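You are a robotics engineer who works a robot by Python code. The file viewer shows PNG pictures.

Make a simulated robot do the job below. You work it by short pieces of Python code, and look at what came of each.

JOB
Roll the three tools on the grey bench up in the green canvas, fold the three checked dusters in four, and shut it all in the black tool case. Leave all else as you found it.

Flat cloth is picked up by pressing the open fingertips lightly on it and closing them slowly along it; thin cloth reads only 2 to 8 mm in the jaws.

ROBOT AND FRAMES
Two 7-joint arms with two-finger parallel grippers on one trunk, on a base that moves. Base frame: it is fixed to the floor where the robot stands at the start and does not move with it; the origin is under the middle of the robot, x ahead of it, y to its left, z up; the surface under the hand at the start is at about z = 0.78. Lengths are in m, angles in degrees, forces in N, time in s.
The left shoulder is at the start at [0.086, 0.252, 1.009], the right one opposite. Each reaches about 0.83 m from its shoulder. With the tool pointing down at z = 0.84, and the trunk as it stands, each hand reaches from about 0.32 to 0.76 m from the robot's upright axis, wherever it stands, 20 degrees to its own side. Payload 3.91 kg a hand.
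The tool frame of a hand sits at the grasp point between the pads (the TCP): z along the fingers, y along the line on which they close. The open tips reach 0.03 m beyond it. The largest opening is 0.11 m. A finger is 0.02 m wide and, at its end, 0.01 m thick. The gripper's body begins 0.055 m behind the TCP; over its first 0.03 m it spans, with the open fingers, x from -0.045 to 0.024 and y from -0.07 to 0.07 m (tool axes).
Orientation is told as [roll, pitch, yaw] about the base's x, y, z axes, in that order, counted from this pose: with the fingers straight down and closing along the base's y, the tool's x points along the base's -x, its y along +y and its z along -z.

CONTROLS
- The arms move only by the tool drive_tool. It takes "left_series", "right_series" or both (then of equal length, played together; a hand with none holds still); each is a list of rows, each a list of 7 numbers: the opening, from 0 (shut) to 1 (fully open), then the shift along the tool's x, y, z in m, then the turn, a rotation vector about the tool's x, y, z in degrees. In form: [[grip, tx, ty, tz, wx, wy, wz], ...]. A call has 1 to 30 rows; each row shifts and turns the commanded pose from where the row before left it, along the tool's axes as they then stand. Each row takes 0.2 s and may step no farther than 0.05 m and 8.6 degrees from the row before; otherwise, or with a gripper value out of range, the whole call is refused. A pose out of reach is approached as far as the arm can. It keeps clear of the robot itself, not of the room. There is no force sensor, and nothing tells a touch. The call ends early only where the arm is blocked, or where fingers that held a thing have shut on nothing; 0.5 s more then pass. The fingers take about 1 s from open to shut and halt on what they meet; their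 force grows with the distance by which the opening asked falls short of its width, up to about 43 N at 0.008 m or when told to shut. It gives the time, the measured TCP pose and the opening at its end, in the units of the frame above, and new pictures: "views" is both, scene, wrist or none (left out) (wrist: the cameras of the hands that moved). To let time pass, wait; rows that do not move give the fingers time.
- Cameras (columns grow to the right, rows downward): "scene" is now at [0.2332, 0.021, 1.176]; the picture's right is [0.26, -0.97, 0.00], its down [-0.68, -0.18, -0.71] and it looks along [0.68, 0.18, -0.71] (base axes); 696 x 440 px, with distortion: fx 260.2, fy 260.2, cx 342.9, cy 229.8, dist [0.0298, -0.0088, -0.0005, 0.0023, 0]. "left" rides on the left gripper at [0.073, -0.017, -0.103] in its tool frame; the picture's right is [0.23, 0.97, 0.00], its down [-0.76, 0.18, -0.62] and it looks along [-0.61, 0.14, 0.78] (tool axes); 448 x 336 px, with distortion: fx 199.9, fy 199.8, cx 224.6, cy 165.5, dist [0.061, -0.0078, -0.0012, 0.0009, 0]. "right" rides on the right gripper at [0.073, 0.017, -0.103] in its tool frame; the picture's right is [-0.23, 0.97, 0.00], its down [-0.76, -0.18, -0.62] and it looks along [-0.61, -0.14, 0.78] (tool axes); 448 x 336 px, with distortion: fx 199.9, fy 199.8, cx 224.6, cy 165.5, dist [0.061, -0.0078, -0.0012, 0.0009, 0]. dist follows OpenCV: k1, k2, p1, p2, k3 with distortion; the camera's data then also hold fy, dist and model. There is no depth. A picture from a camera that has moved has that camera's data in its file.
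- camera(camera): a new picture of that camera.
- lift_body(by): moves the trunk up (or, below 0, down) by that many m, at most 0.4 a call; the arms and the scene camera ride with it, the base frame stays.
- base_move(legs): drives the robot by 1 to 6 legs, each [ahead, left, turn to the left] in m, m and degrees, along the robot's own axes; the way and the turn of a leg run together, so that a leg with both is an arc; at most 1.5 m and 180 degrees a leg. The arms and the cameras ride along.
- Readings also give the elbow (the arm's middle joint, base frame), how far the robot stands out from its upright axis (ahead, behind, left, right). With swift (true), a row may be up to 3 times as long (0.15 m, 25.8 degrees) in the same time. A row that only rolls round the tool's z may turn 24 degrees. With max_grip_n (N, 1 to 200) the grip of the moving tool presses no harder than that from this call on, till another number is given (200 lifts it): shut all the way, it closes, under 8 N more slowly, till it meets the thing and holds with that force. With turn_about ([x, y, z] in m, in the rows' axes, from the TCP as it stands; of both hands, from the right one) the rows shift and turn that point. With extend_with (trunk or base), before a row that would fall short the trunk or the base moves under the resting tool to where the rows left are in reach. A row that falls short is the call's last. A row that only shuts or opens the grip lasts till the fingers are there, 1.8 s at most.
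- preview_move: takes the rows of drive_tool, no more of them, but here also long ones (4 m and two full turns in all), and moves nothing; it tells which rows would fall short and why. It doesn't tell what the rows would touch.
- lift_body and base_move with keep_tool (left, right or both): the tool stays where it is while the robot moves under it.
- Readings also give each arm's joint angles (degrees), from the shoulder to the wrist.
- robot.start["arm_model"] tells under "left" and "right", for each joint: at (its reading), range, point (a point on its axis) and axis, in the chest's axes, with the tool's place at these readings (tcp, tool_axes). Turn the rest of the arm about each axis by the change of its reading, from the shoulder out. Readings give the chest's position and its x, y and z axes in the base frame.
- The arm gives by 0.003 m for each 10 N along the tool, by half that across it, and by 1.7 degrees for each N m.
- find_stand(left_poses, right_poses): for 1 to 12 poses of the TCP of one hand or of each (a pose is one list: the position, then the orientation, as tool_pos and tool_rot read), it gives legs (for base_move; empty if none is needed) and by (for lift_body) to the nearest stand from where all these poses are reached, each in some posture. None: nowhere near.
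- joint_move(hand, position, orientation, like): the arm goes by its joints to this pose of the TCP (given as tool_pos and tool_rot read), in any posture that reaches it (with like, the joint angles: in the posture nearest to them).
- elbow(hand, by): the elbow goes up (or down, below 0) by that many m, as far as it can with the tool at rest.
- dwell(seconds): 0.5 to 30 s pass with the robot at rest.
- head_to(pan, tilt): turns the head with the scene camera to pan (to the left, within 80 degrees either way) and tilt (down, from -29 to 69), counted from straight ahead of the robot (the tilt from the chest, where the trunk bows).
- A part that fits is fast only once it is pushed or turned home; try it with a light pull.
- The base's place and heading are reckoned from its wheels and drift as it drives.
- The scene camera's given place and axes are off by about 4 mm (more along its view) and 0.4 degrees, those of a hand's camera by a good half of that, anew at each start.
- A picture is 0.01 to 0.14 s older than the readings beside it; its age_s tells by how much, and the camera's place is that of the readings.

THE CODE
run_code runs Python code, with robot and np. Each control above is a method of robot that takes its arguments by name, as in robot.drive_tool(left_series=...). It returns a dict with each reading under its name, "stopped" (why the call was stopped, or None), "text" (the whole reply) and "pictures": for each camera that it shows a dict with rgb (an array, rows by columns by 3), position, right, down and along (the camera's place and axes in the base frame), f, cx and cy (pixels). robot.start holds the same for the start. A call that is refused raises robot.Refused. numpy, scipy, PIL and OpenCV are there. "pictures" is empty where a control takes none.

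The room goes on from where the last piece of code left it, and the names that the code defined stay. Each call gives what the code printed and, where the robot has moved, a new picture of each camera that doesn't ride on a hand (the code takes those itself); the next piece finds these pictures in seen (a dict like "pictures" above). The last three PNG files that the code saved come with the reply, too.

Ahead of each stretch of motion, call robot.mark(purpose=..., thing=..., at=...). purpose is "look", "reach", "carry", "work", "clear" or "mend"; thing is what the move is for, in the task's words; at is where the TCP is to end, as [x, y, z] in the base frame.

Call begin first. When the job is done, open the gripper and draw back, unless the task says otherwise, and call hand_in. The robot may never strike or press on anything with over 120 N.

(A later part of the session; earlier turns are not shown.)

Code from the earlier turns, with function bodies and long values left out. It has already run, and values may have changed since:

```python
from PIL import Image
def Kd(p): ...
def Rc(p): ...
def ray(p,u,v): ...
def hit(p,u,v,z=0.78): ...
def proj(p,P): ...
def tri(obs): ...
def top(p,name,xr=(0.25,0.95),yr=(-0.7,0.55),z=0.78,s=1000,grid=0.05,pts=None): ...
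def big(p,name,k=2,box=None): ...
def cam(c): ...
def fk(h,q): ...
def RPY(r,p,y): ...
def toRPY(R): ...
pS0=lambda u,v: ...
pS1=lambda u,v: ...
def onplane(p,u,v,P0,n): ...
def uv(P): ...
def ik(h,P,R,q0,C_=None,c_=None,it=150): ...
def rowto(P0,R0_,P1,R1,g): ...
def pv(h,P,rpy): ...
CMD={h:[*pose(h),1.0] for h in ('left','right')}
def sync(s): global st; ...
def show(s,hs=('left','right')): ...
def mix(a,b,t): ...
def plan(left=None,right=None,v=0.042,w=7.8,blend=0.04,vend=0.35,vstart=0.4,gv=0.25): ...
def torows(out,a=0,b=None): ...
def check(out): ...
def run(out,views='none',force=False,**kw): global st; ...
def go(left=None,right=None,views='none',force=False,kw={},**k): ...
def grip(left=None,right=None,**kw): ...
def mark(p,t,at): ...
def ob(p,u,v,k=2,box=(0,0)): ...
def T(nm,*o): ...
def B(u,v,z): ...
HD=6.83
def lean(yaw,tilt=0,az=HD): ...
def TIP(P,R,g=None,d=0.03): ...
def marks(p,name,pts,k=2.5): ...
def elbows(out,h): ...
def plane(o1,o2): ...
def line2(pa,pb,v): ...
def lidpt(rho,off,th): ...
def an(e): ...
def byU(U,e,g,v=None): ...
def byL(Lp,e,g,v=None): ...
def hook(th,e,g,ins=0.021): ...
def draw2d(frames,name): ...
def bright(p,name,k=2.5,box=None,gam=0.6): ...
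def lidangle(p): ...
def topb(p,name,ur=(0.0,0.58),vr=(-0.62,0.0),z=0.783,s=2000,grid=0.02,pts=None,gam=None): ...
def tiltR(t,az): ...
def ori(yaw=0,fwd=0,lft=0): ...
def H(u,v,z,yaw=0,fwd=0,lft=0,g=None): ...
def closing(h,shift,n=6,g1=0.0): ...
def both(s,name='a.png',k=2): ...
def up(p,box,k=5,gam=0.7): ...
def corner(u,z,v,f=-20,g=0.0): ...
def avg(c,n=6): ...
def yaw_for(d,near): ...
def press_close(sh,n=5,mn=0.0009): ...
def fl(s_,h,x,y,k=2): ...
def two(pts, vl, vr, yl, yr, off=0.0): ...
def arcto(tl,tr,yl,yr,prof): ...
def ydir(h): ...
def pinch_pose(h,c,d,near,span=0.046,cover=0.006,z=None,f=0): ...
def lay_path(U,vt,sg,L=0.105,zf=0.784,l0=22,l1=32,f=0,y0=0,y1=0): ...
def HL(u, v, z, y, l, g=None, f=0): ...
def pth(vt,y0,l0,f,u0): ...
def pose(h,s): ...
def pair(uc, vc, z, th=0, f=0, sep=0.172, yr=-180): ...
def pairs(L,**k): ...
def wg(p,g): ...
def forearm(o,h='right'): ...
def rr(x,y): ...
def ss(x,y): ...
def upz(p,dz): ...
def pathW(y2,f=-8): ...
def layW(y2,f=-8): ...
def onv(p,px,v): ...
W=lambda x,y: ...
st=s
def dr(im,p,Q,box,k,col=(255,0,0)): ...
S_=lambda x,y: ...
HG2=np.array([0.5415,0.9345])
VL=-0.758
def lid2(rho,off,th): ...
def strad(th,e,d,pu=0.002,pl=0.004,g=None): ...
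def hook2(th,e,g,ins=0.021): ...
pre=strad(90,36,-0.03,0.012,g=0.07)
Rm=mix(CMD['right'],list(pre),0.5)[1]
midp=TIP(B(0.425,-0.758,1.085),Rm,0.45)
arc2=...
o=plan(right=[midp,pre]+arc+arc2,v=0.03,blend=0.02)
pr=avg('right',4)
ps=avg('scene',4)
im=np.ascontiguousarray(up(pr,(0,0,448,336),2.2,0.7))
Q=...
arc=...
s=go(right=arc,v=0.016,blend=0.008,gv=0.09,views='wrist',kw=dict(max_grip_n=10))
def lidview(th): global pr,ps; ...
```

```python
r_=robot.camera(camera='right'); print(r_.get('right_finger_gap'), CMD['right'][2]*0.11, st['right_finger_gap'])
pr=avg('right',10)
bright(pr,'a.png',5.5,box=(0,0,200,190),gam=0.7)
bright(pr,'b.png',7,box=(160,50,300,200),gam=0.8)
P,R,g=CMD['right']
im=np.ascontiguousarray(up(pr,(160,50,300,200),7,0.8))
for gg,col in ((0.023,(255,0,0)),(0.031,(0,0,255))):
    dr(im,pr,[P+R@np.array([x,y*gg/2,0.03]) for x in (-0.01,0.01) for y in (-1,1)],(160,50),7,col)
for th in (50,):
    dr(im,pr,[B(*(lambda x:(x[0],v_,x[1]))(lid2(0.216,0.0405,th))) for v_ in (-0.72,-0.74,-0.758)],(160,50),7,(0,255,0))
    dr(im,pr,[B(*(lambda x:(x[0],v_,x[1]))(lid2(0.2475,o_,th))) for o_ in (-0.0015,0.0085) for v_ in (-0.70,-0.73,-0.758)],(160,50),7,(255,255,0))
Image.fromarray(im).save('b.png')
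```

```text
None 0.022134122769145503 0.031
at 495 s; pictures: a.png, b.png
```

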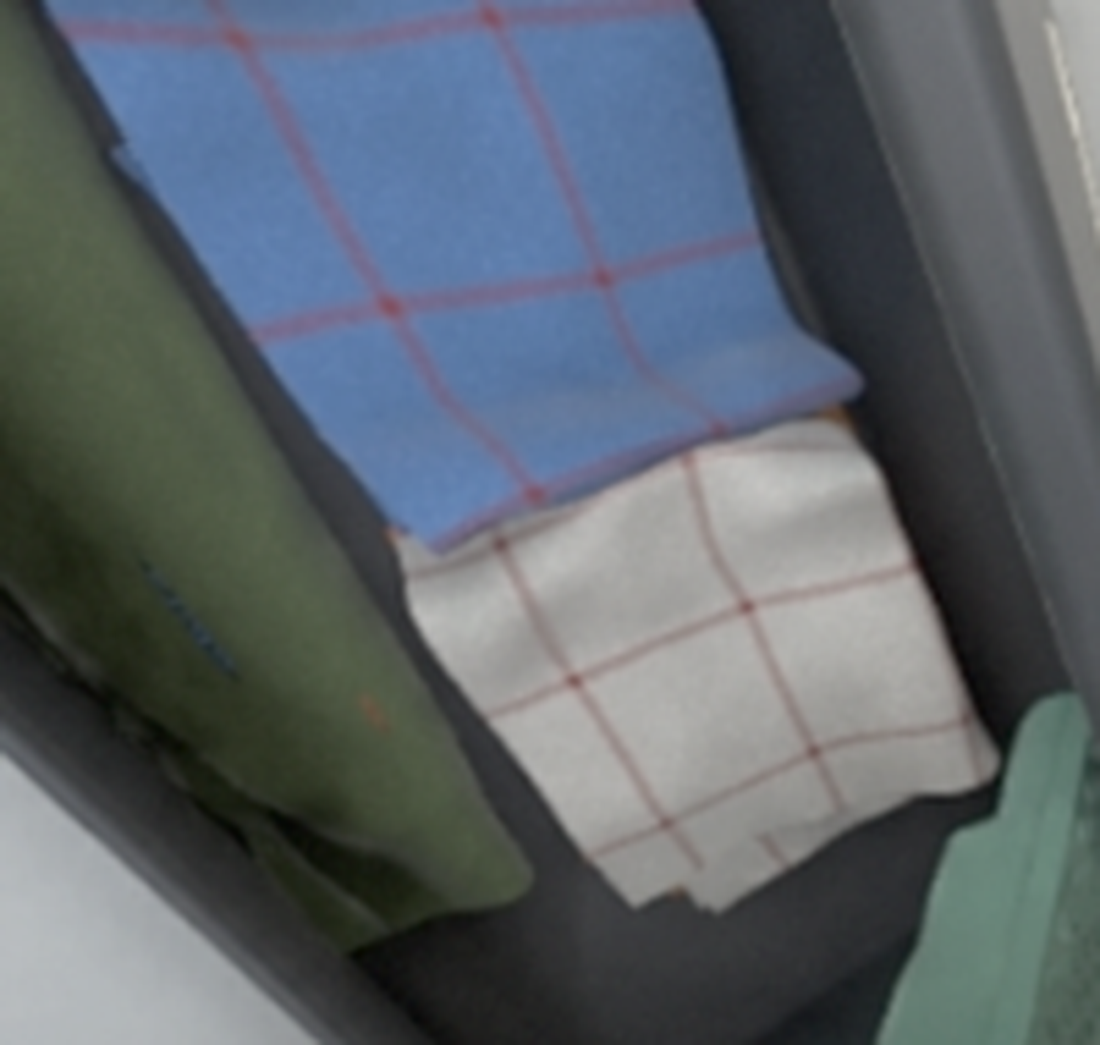

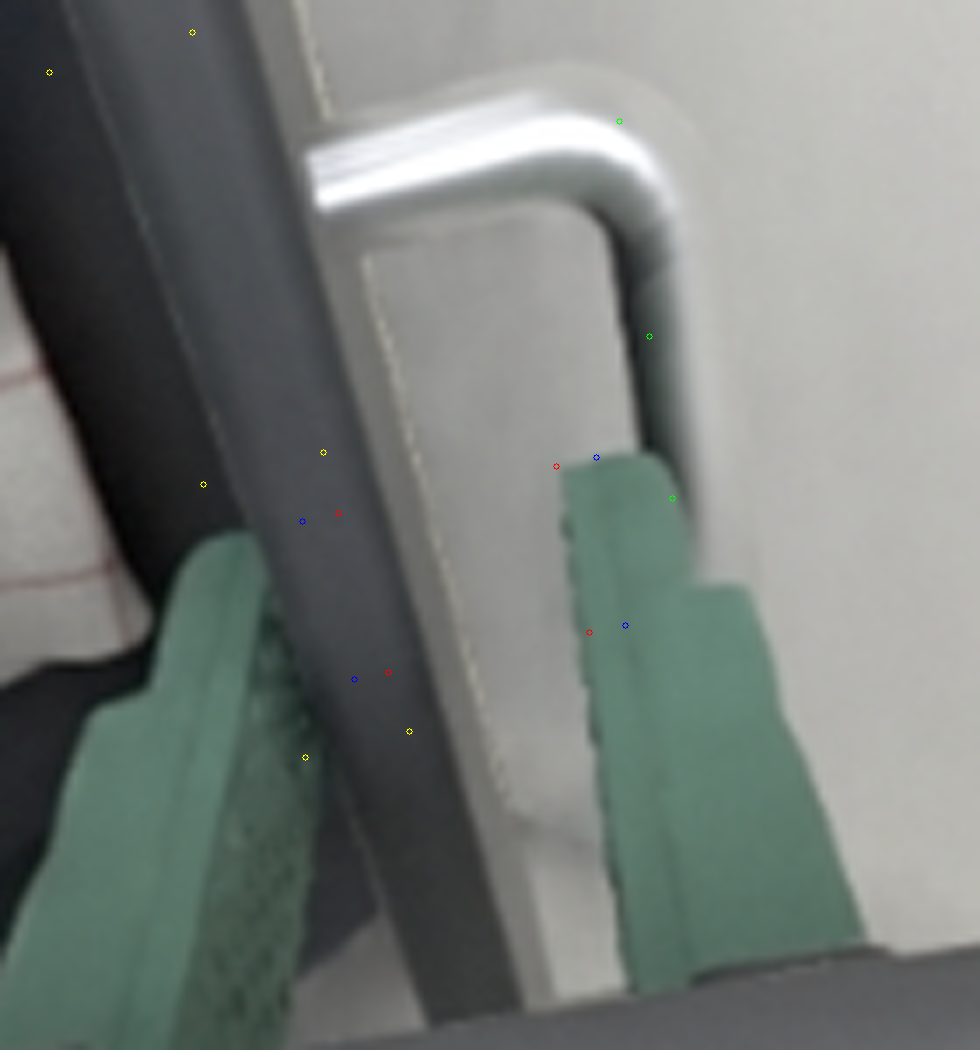

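```python
arc2=[strad(50,45,0.024,0.005,0.0),strad(47,45,0.036,0.005,0.0),strad(43,45,0.049,0.006,0.0),hook2(35,45,.055,0.018),hook2(25,45,.09,0.018),hook2(14,45,.1,0.018),hook2(6,39,.1,0.018),hook2(-0.5,34,.1,0.018)]
print([round(p[2]*0.11,3) for p in arc2])
o=plan(right=arc2,v=0.015,blend=0.008,gv=0.11,vend=0.2,vstart=0.25)
P,R,g=CMD['right']; o['right']=[[P,R,0.02/0.11]]+o['right']
for r_ in o['right'][1:4]: r_[2]=min(r_[2],0.02/0.11)
print(len(o['right']), elbows(o,'right')[:,1].min())
mark('work','black tool case lid',arc2[-1][0])
s=run(o,views='wrist',max_grip_n=200)
print(uv(np.array(s['right_elbow'])))
lidview(0)
```

```text
[np.float64(0.017), np.float64(0.016), np.float64(0.014), 0.055, 0.09, 0.1, 0.1, 0.1]
20 -0.8575780211954049
t 499.6 stopped None
  right [0.7465, -0.3321, 0.9266] [56.2, -0.1, -83.1] gap 0.1008 q [134.2, 105.3, -92.7, 128.6, -115.8, 45.7, -56.3] err [-0.     0.     0.002]
[-0.171 -0.853  0.999]
at 500 s; pictures: scene, a.png, b.png
```

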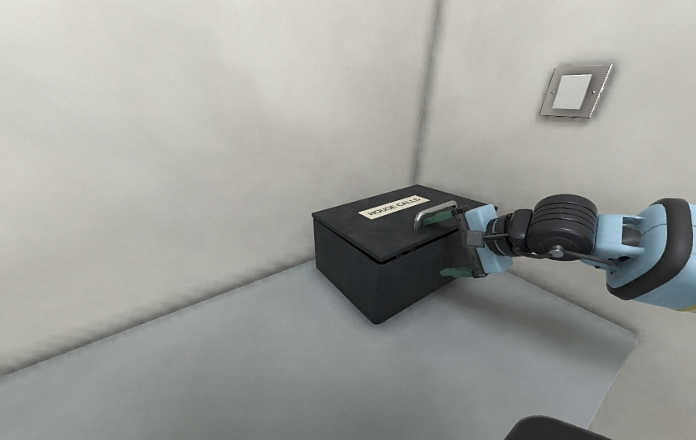

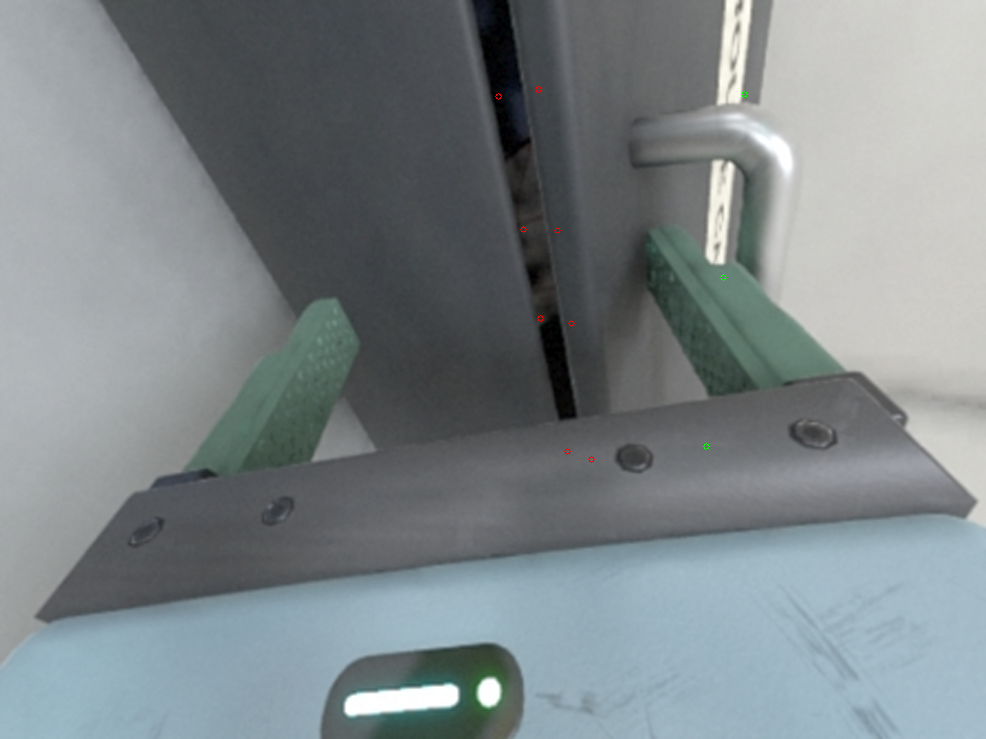

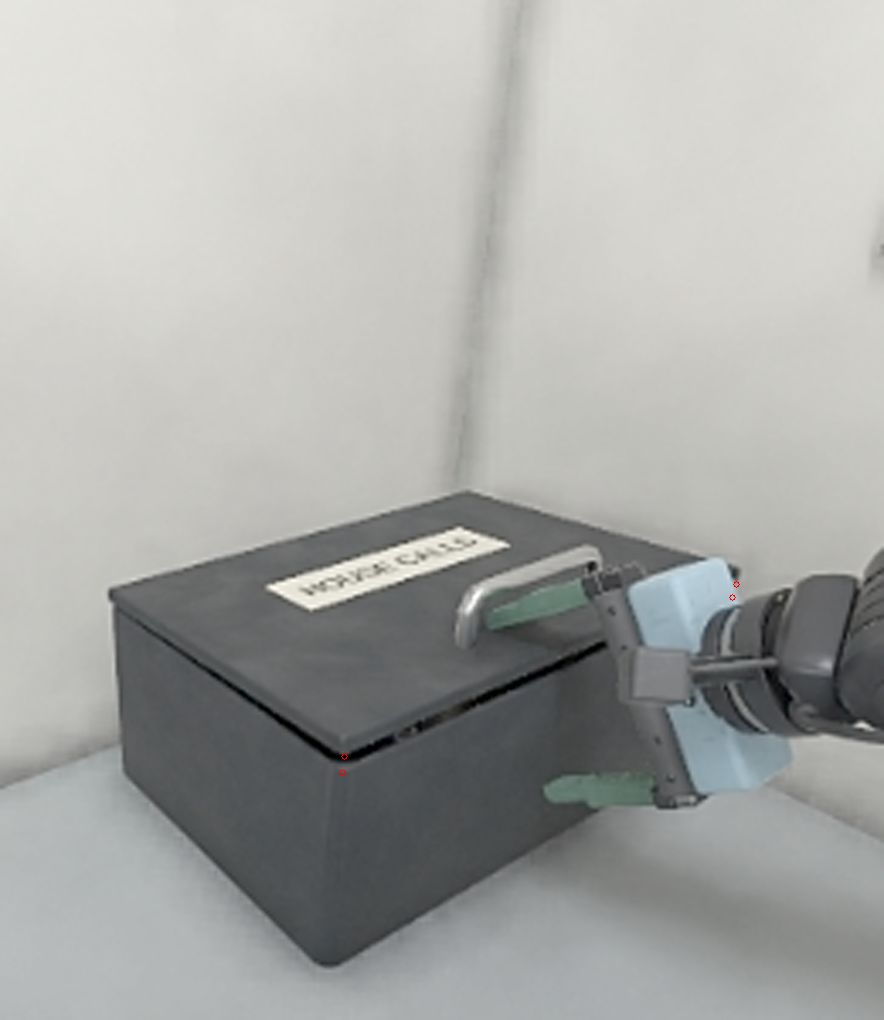

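```python
w_=[byU((0.318,0.9505),33,0.1,VL),byU((0.294,0.960),33,0.1,VL),byU((0.272,0.985),36,0.1,VL)]
mark('clear','black tool case lid',w_[-1][0])
o=plan(right=w_,v=0.011,blend=0.01,vstart=0.3); print(len(o['right']), elbows(o,'right')[:,1].min())
s=run(o,views='wrist')
print(uv(np.array(s['right_elbow'])))
lidview(0)
```

```text
9 -0.851385981099351
t 501.7 stopped None
  right [0.6865, -0.3396, 0.9626] [54.1, 0.1, -83.2] gap 0.1005 q [136.6, 114.3, -83.9, 134.9, -102.9, 54.8, -64.1] err [-0.001  0.     0.   ]
[-0.221 -0.84   0.991]
at 502 s; pictures: scene, a.png, b.png
```

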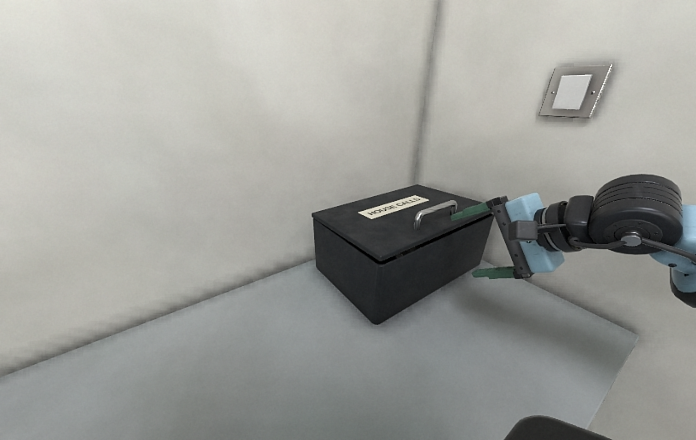

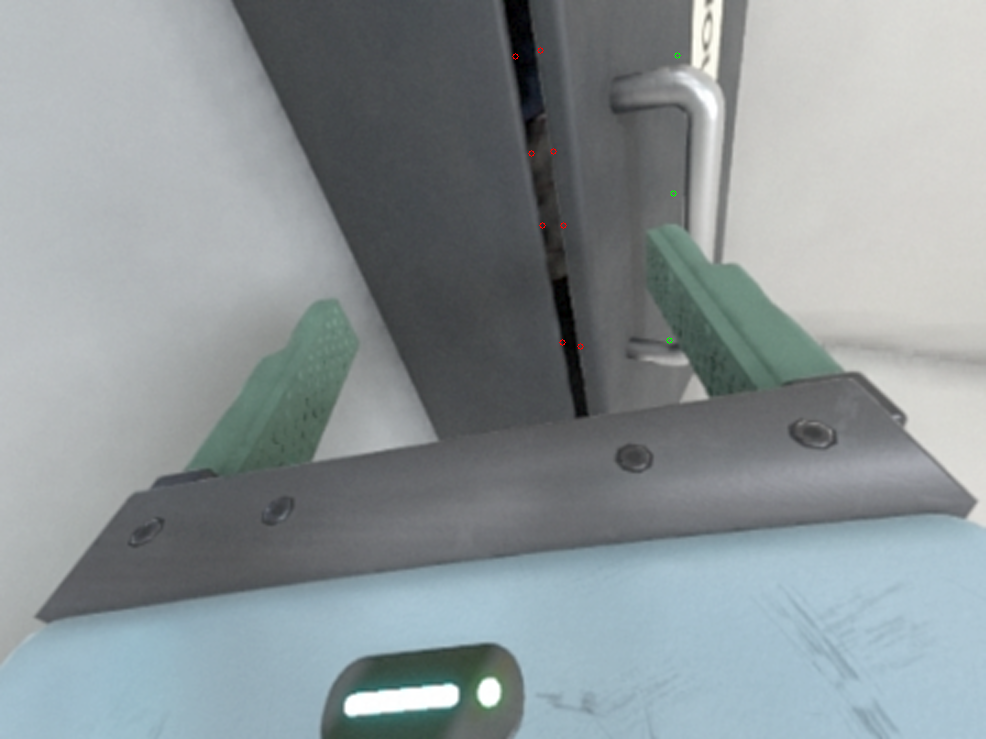

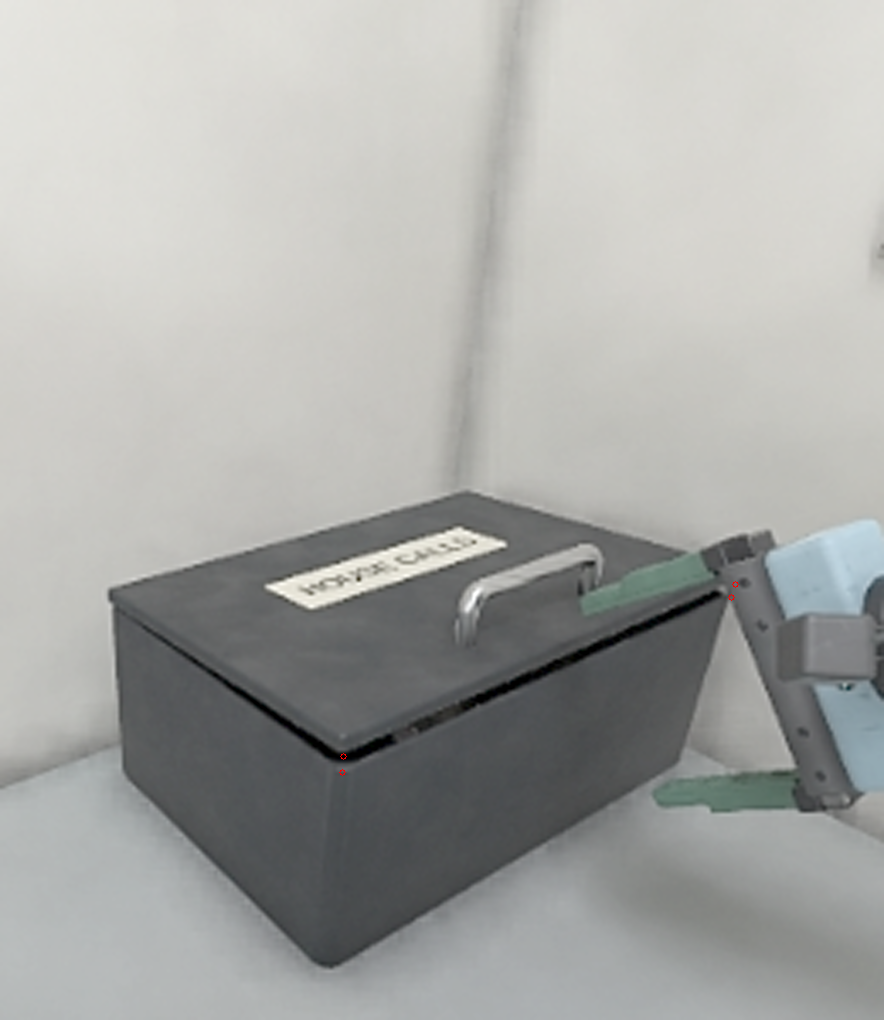

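```python
Rp=lean(HD-90,30)
pp=lambda u,v,z: TIP(B(u,v,z),Rp,0.0)
w_=[TIP(B(0.255,-0.73,0.995),lean(HD-90,43),0.4),pp(0.305,-0.682,1.005),pp(0.322,-0.68,0.975)]
o=plan(right=w_,v=0.022,blend=0.025,gv=0.16,vend=0.3)
# clearance of the lower finger from the lid's front edge
for P,R,g in o['right']:
    a=R[:,2]; y=R[:,1]; 
    pts=[uv(P+0.03*a+sg*(g*0.055+0.01)*y) for sg in (-1,1)]; pts.sort(key=lambda x:x[2]); print(pts[0].round(3),pts[1].round(3))
o2=[[*pp(0.322,-0.68,z)[:2],0.0] for z in (0.968,0.962,0.957,0.953,0.949,0.946,0.945)]
o['right']+=o2
print(check(o), elbows(o,'right')[:,1].min())
```

```text
[ 0.211 -0.753  0.911] [ 0.279 -0.753  0.997]
[ 0.218 -0.744  0.934] [ 0.279 -0.744  1.004]
[ 0.227 -0.735  0.957] [ 0.28  -0.735  1.011]
[ 0.242 -0.722  0.976] [ 0.285 -0.722  1.014]
[ 0.26  -0.708  0.986] [ 0.295 -0.708  1.013]
[ 0.279 -0.694  0.993] [ 0.305 -0.694  1.011]
[ 0.299 -0.683  0.992] [ 0.317 -0.683  1.002]
[ 0.308 -0.681  0.979] [ 0.326 -0.681  0.989]
[ 0.313 -0.68   0.97 ] [ 0.331 -0.68   0.98 ]
every row is in reach -0.8574207155727125
at 502 s; pictures: scene
```

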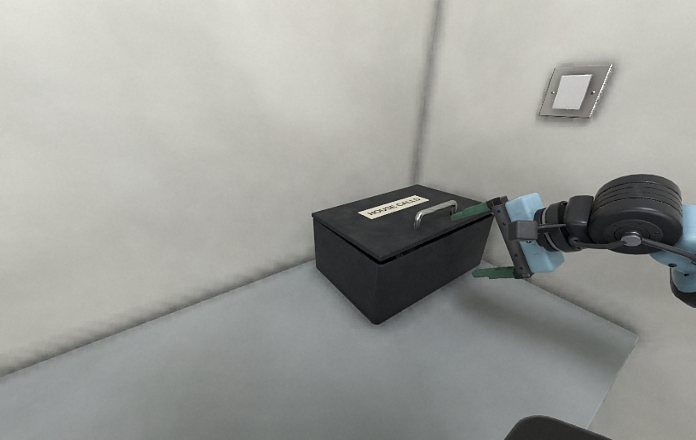

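```python
mark('work','black tool case lid',o['right'][-1][0])
try:
    s=run(o,views='wrist')
except Exception as e: print(e)
print(uv(np.array(st['right_elbow'])), uv(np.array(st['right_tool_pos'])+0.03*CMD['right'][1][:,2]))
lidview(0)
```

```text
t 505.1 stopped None
  right [0.7643, -0.252, 0.974] [30.2, -0.1, -83.5] gap 0.0 q [134.0, 79.4, -75.7, 117.8, -96.8, 86.0, -51.5] err [-0.001 -0.     0.003]
[-0.026 -0.845  1.03 ] [ 0.321 -0.68   0.948]
at 505 s; pictures: scene, a.png, b.png
```

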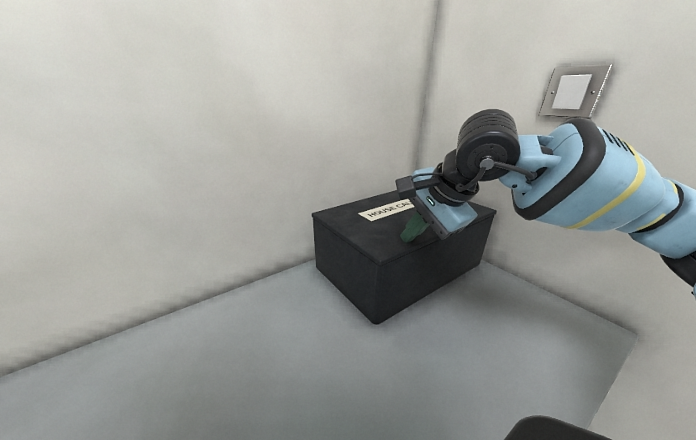

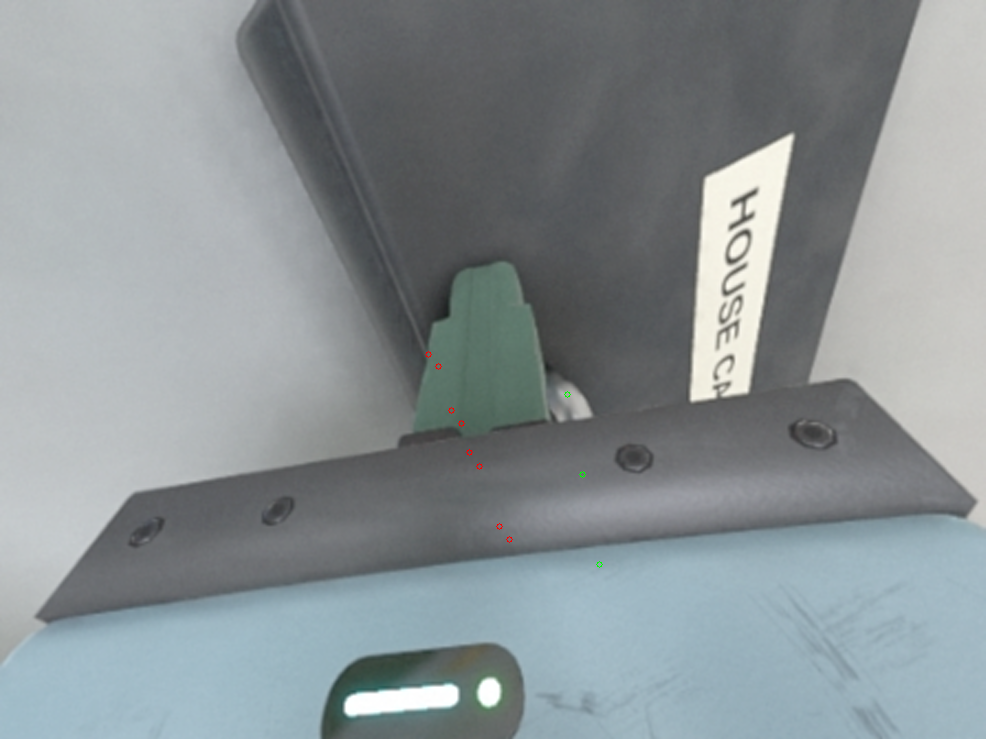

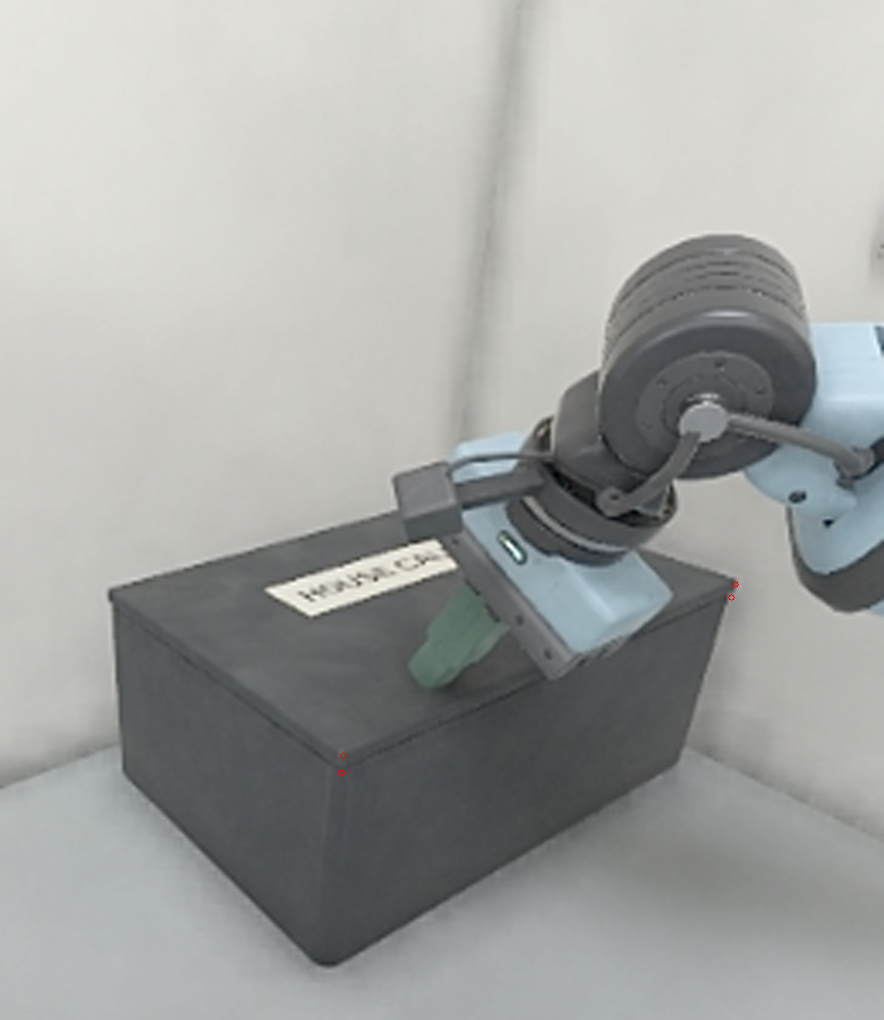

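```python
w_=[TIP(B(0.305,-0.675,0.995),Rp,0.1),TIP(B(0.20,-0.60,1.04),Rp,0.7)]
o=plan(right=w_,v=0.03,blend=0.03); print(elbows(o,'right')[:,:3].round(3)[[0,-1]])
mark('clear','black tool case',w_[-1][0])
s=run(o,views='wrist')
print(uv(np.array(st['right_elbow'])))
s=robot.dwell(seconds=1.0); st=s
ps=avg('scene',8); pr=avg('right',6)
bright(ps,'a.png',5,box=(295,170,515,335),gam=0.55); bright(pr,'b.png',2.2,gam=0.6)
```

```text
[[-0.025 -0.845  1.033]
 [-0.018 -0.838  1.067]]
t 507.2 stopped None
  right [0.6344, -0.1868, 1.0661] [30.3, -0.1, -83.4] gap 0.077 q [149.5, 75.4, -64.5, 133.4, -77.4, 105.4, -30.3] err [-0.001 -0.     0.   ]
[-0.019 -0.839  1.067]
at 508 s; pictures: scene, a.png, b.png
```

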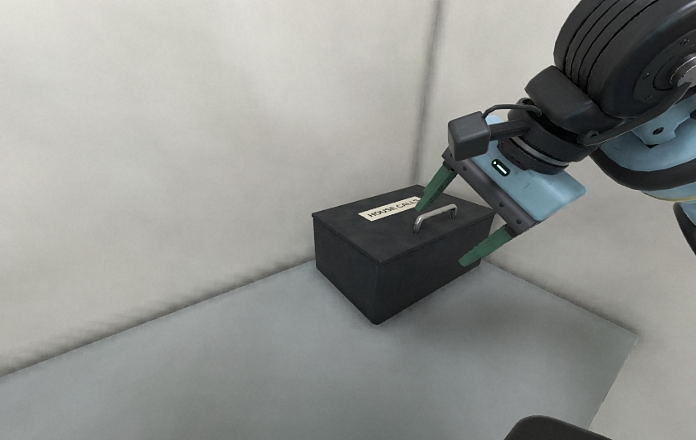

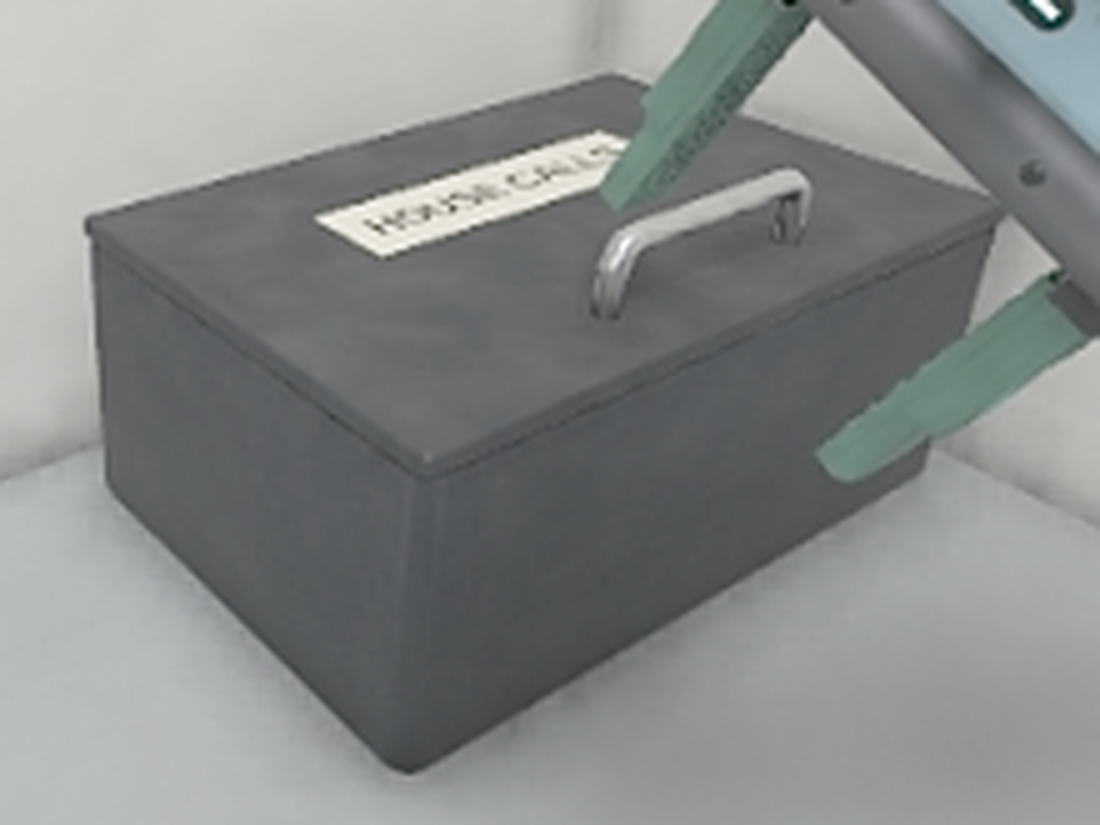

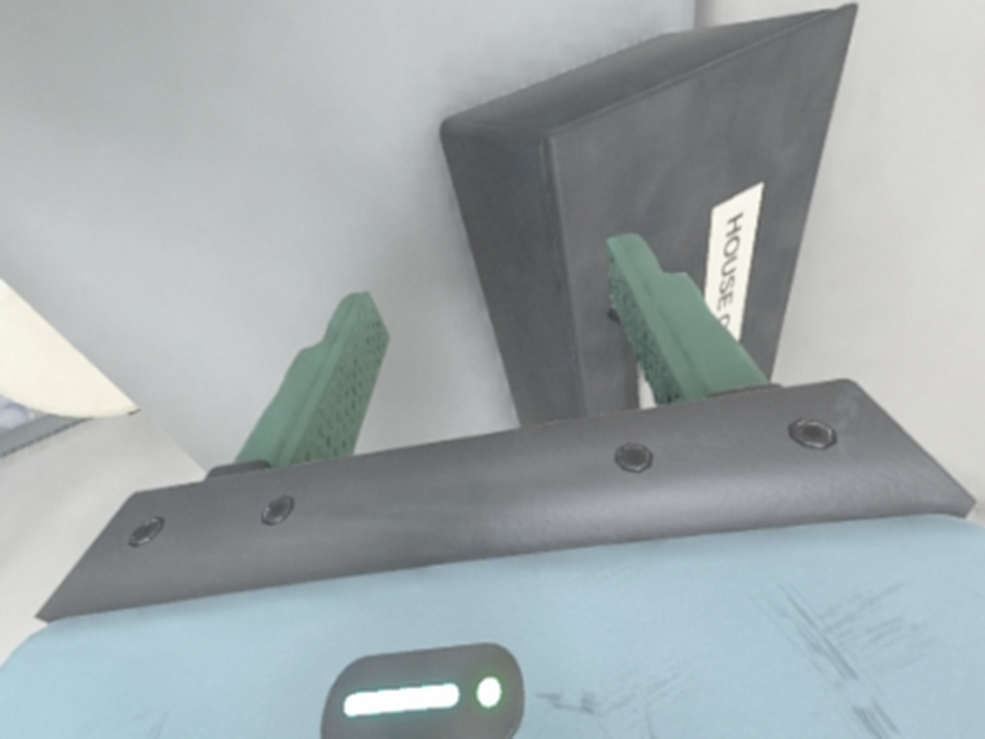

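Request:
hand_in()

```text
Handed in.
```

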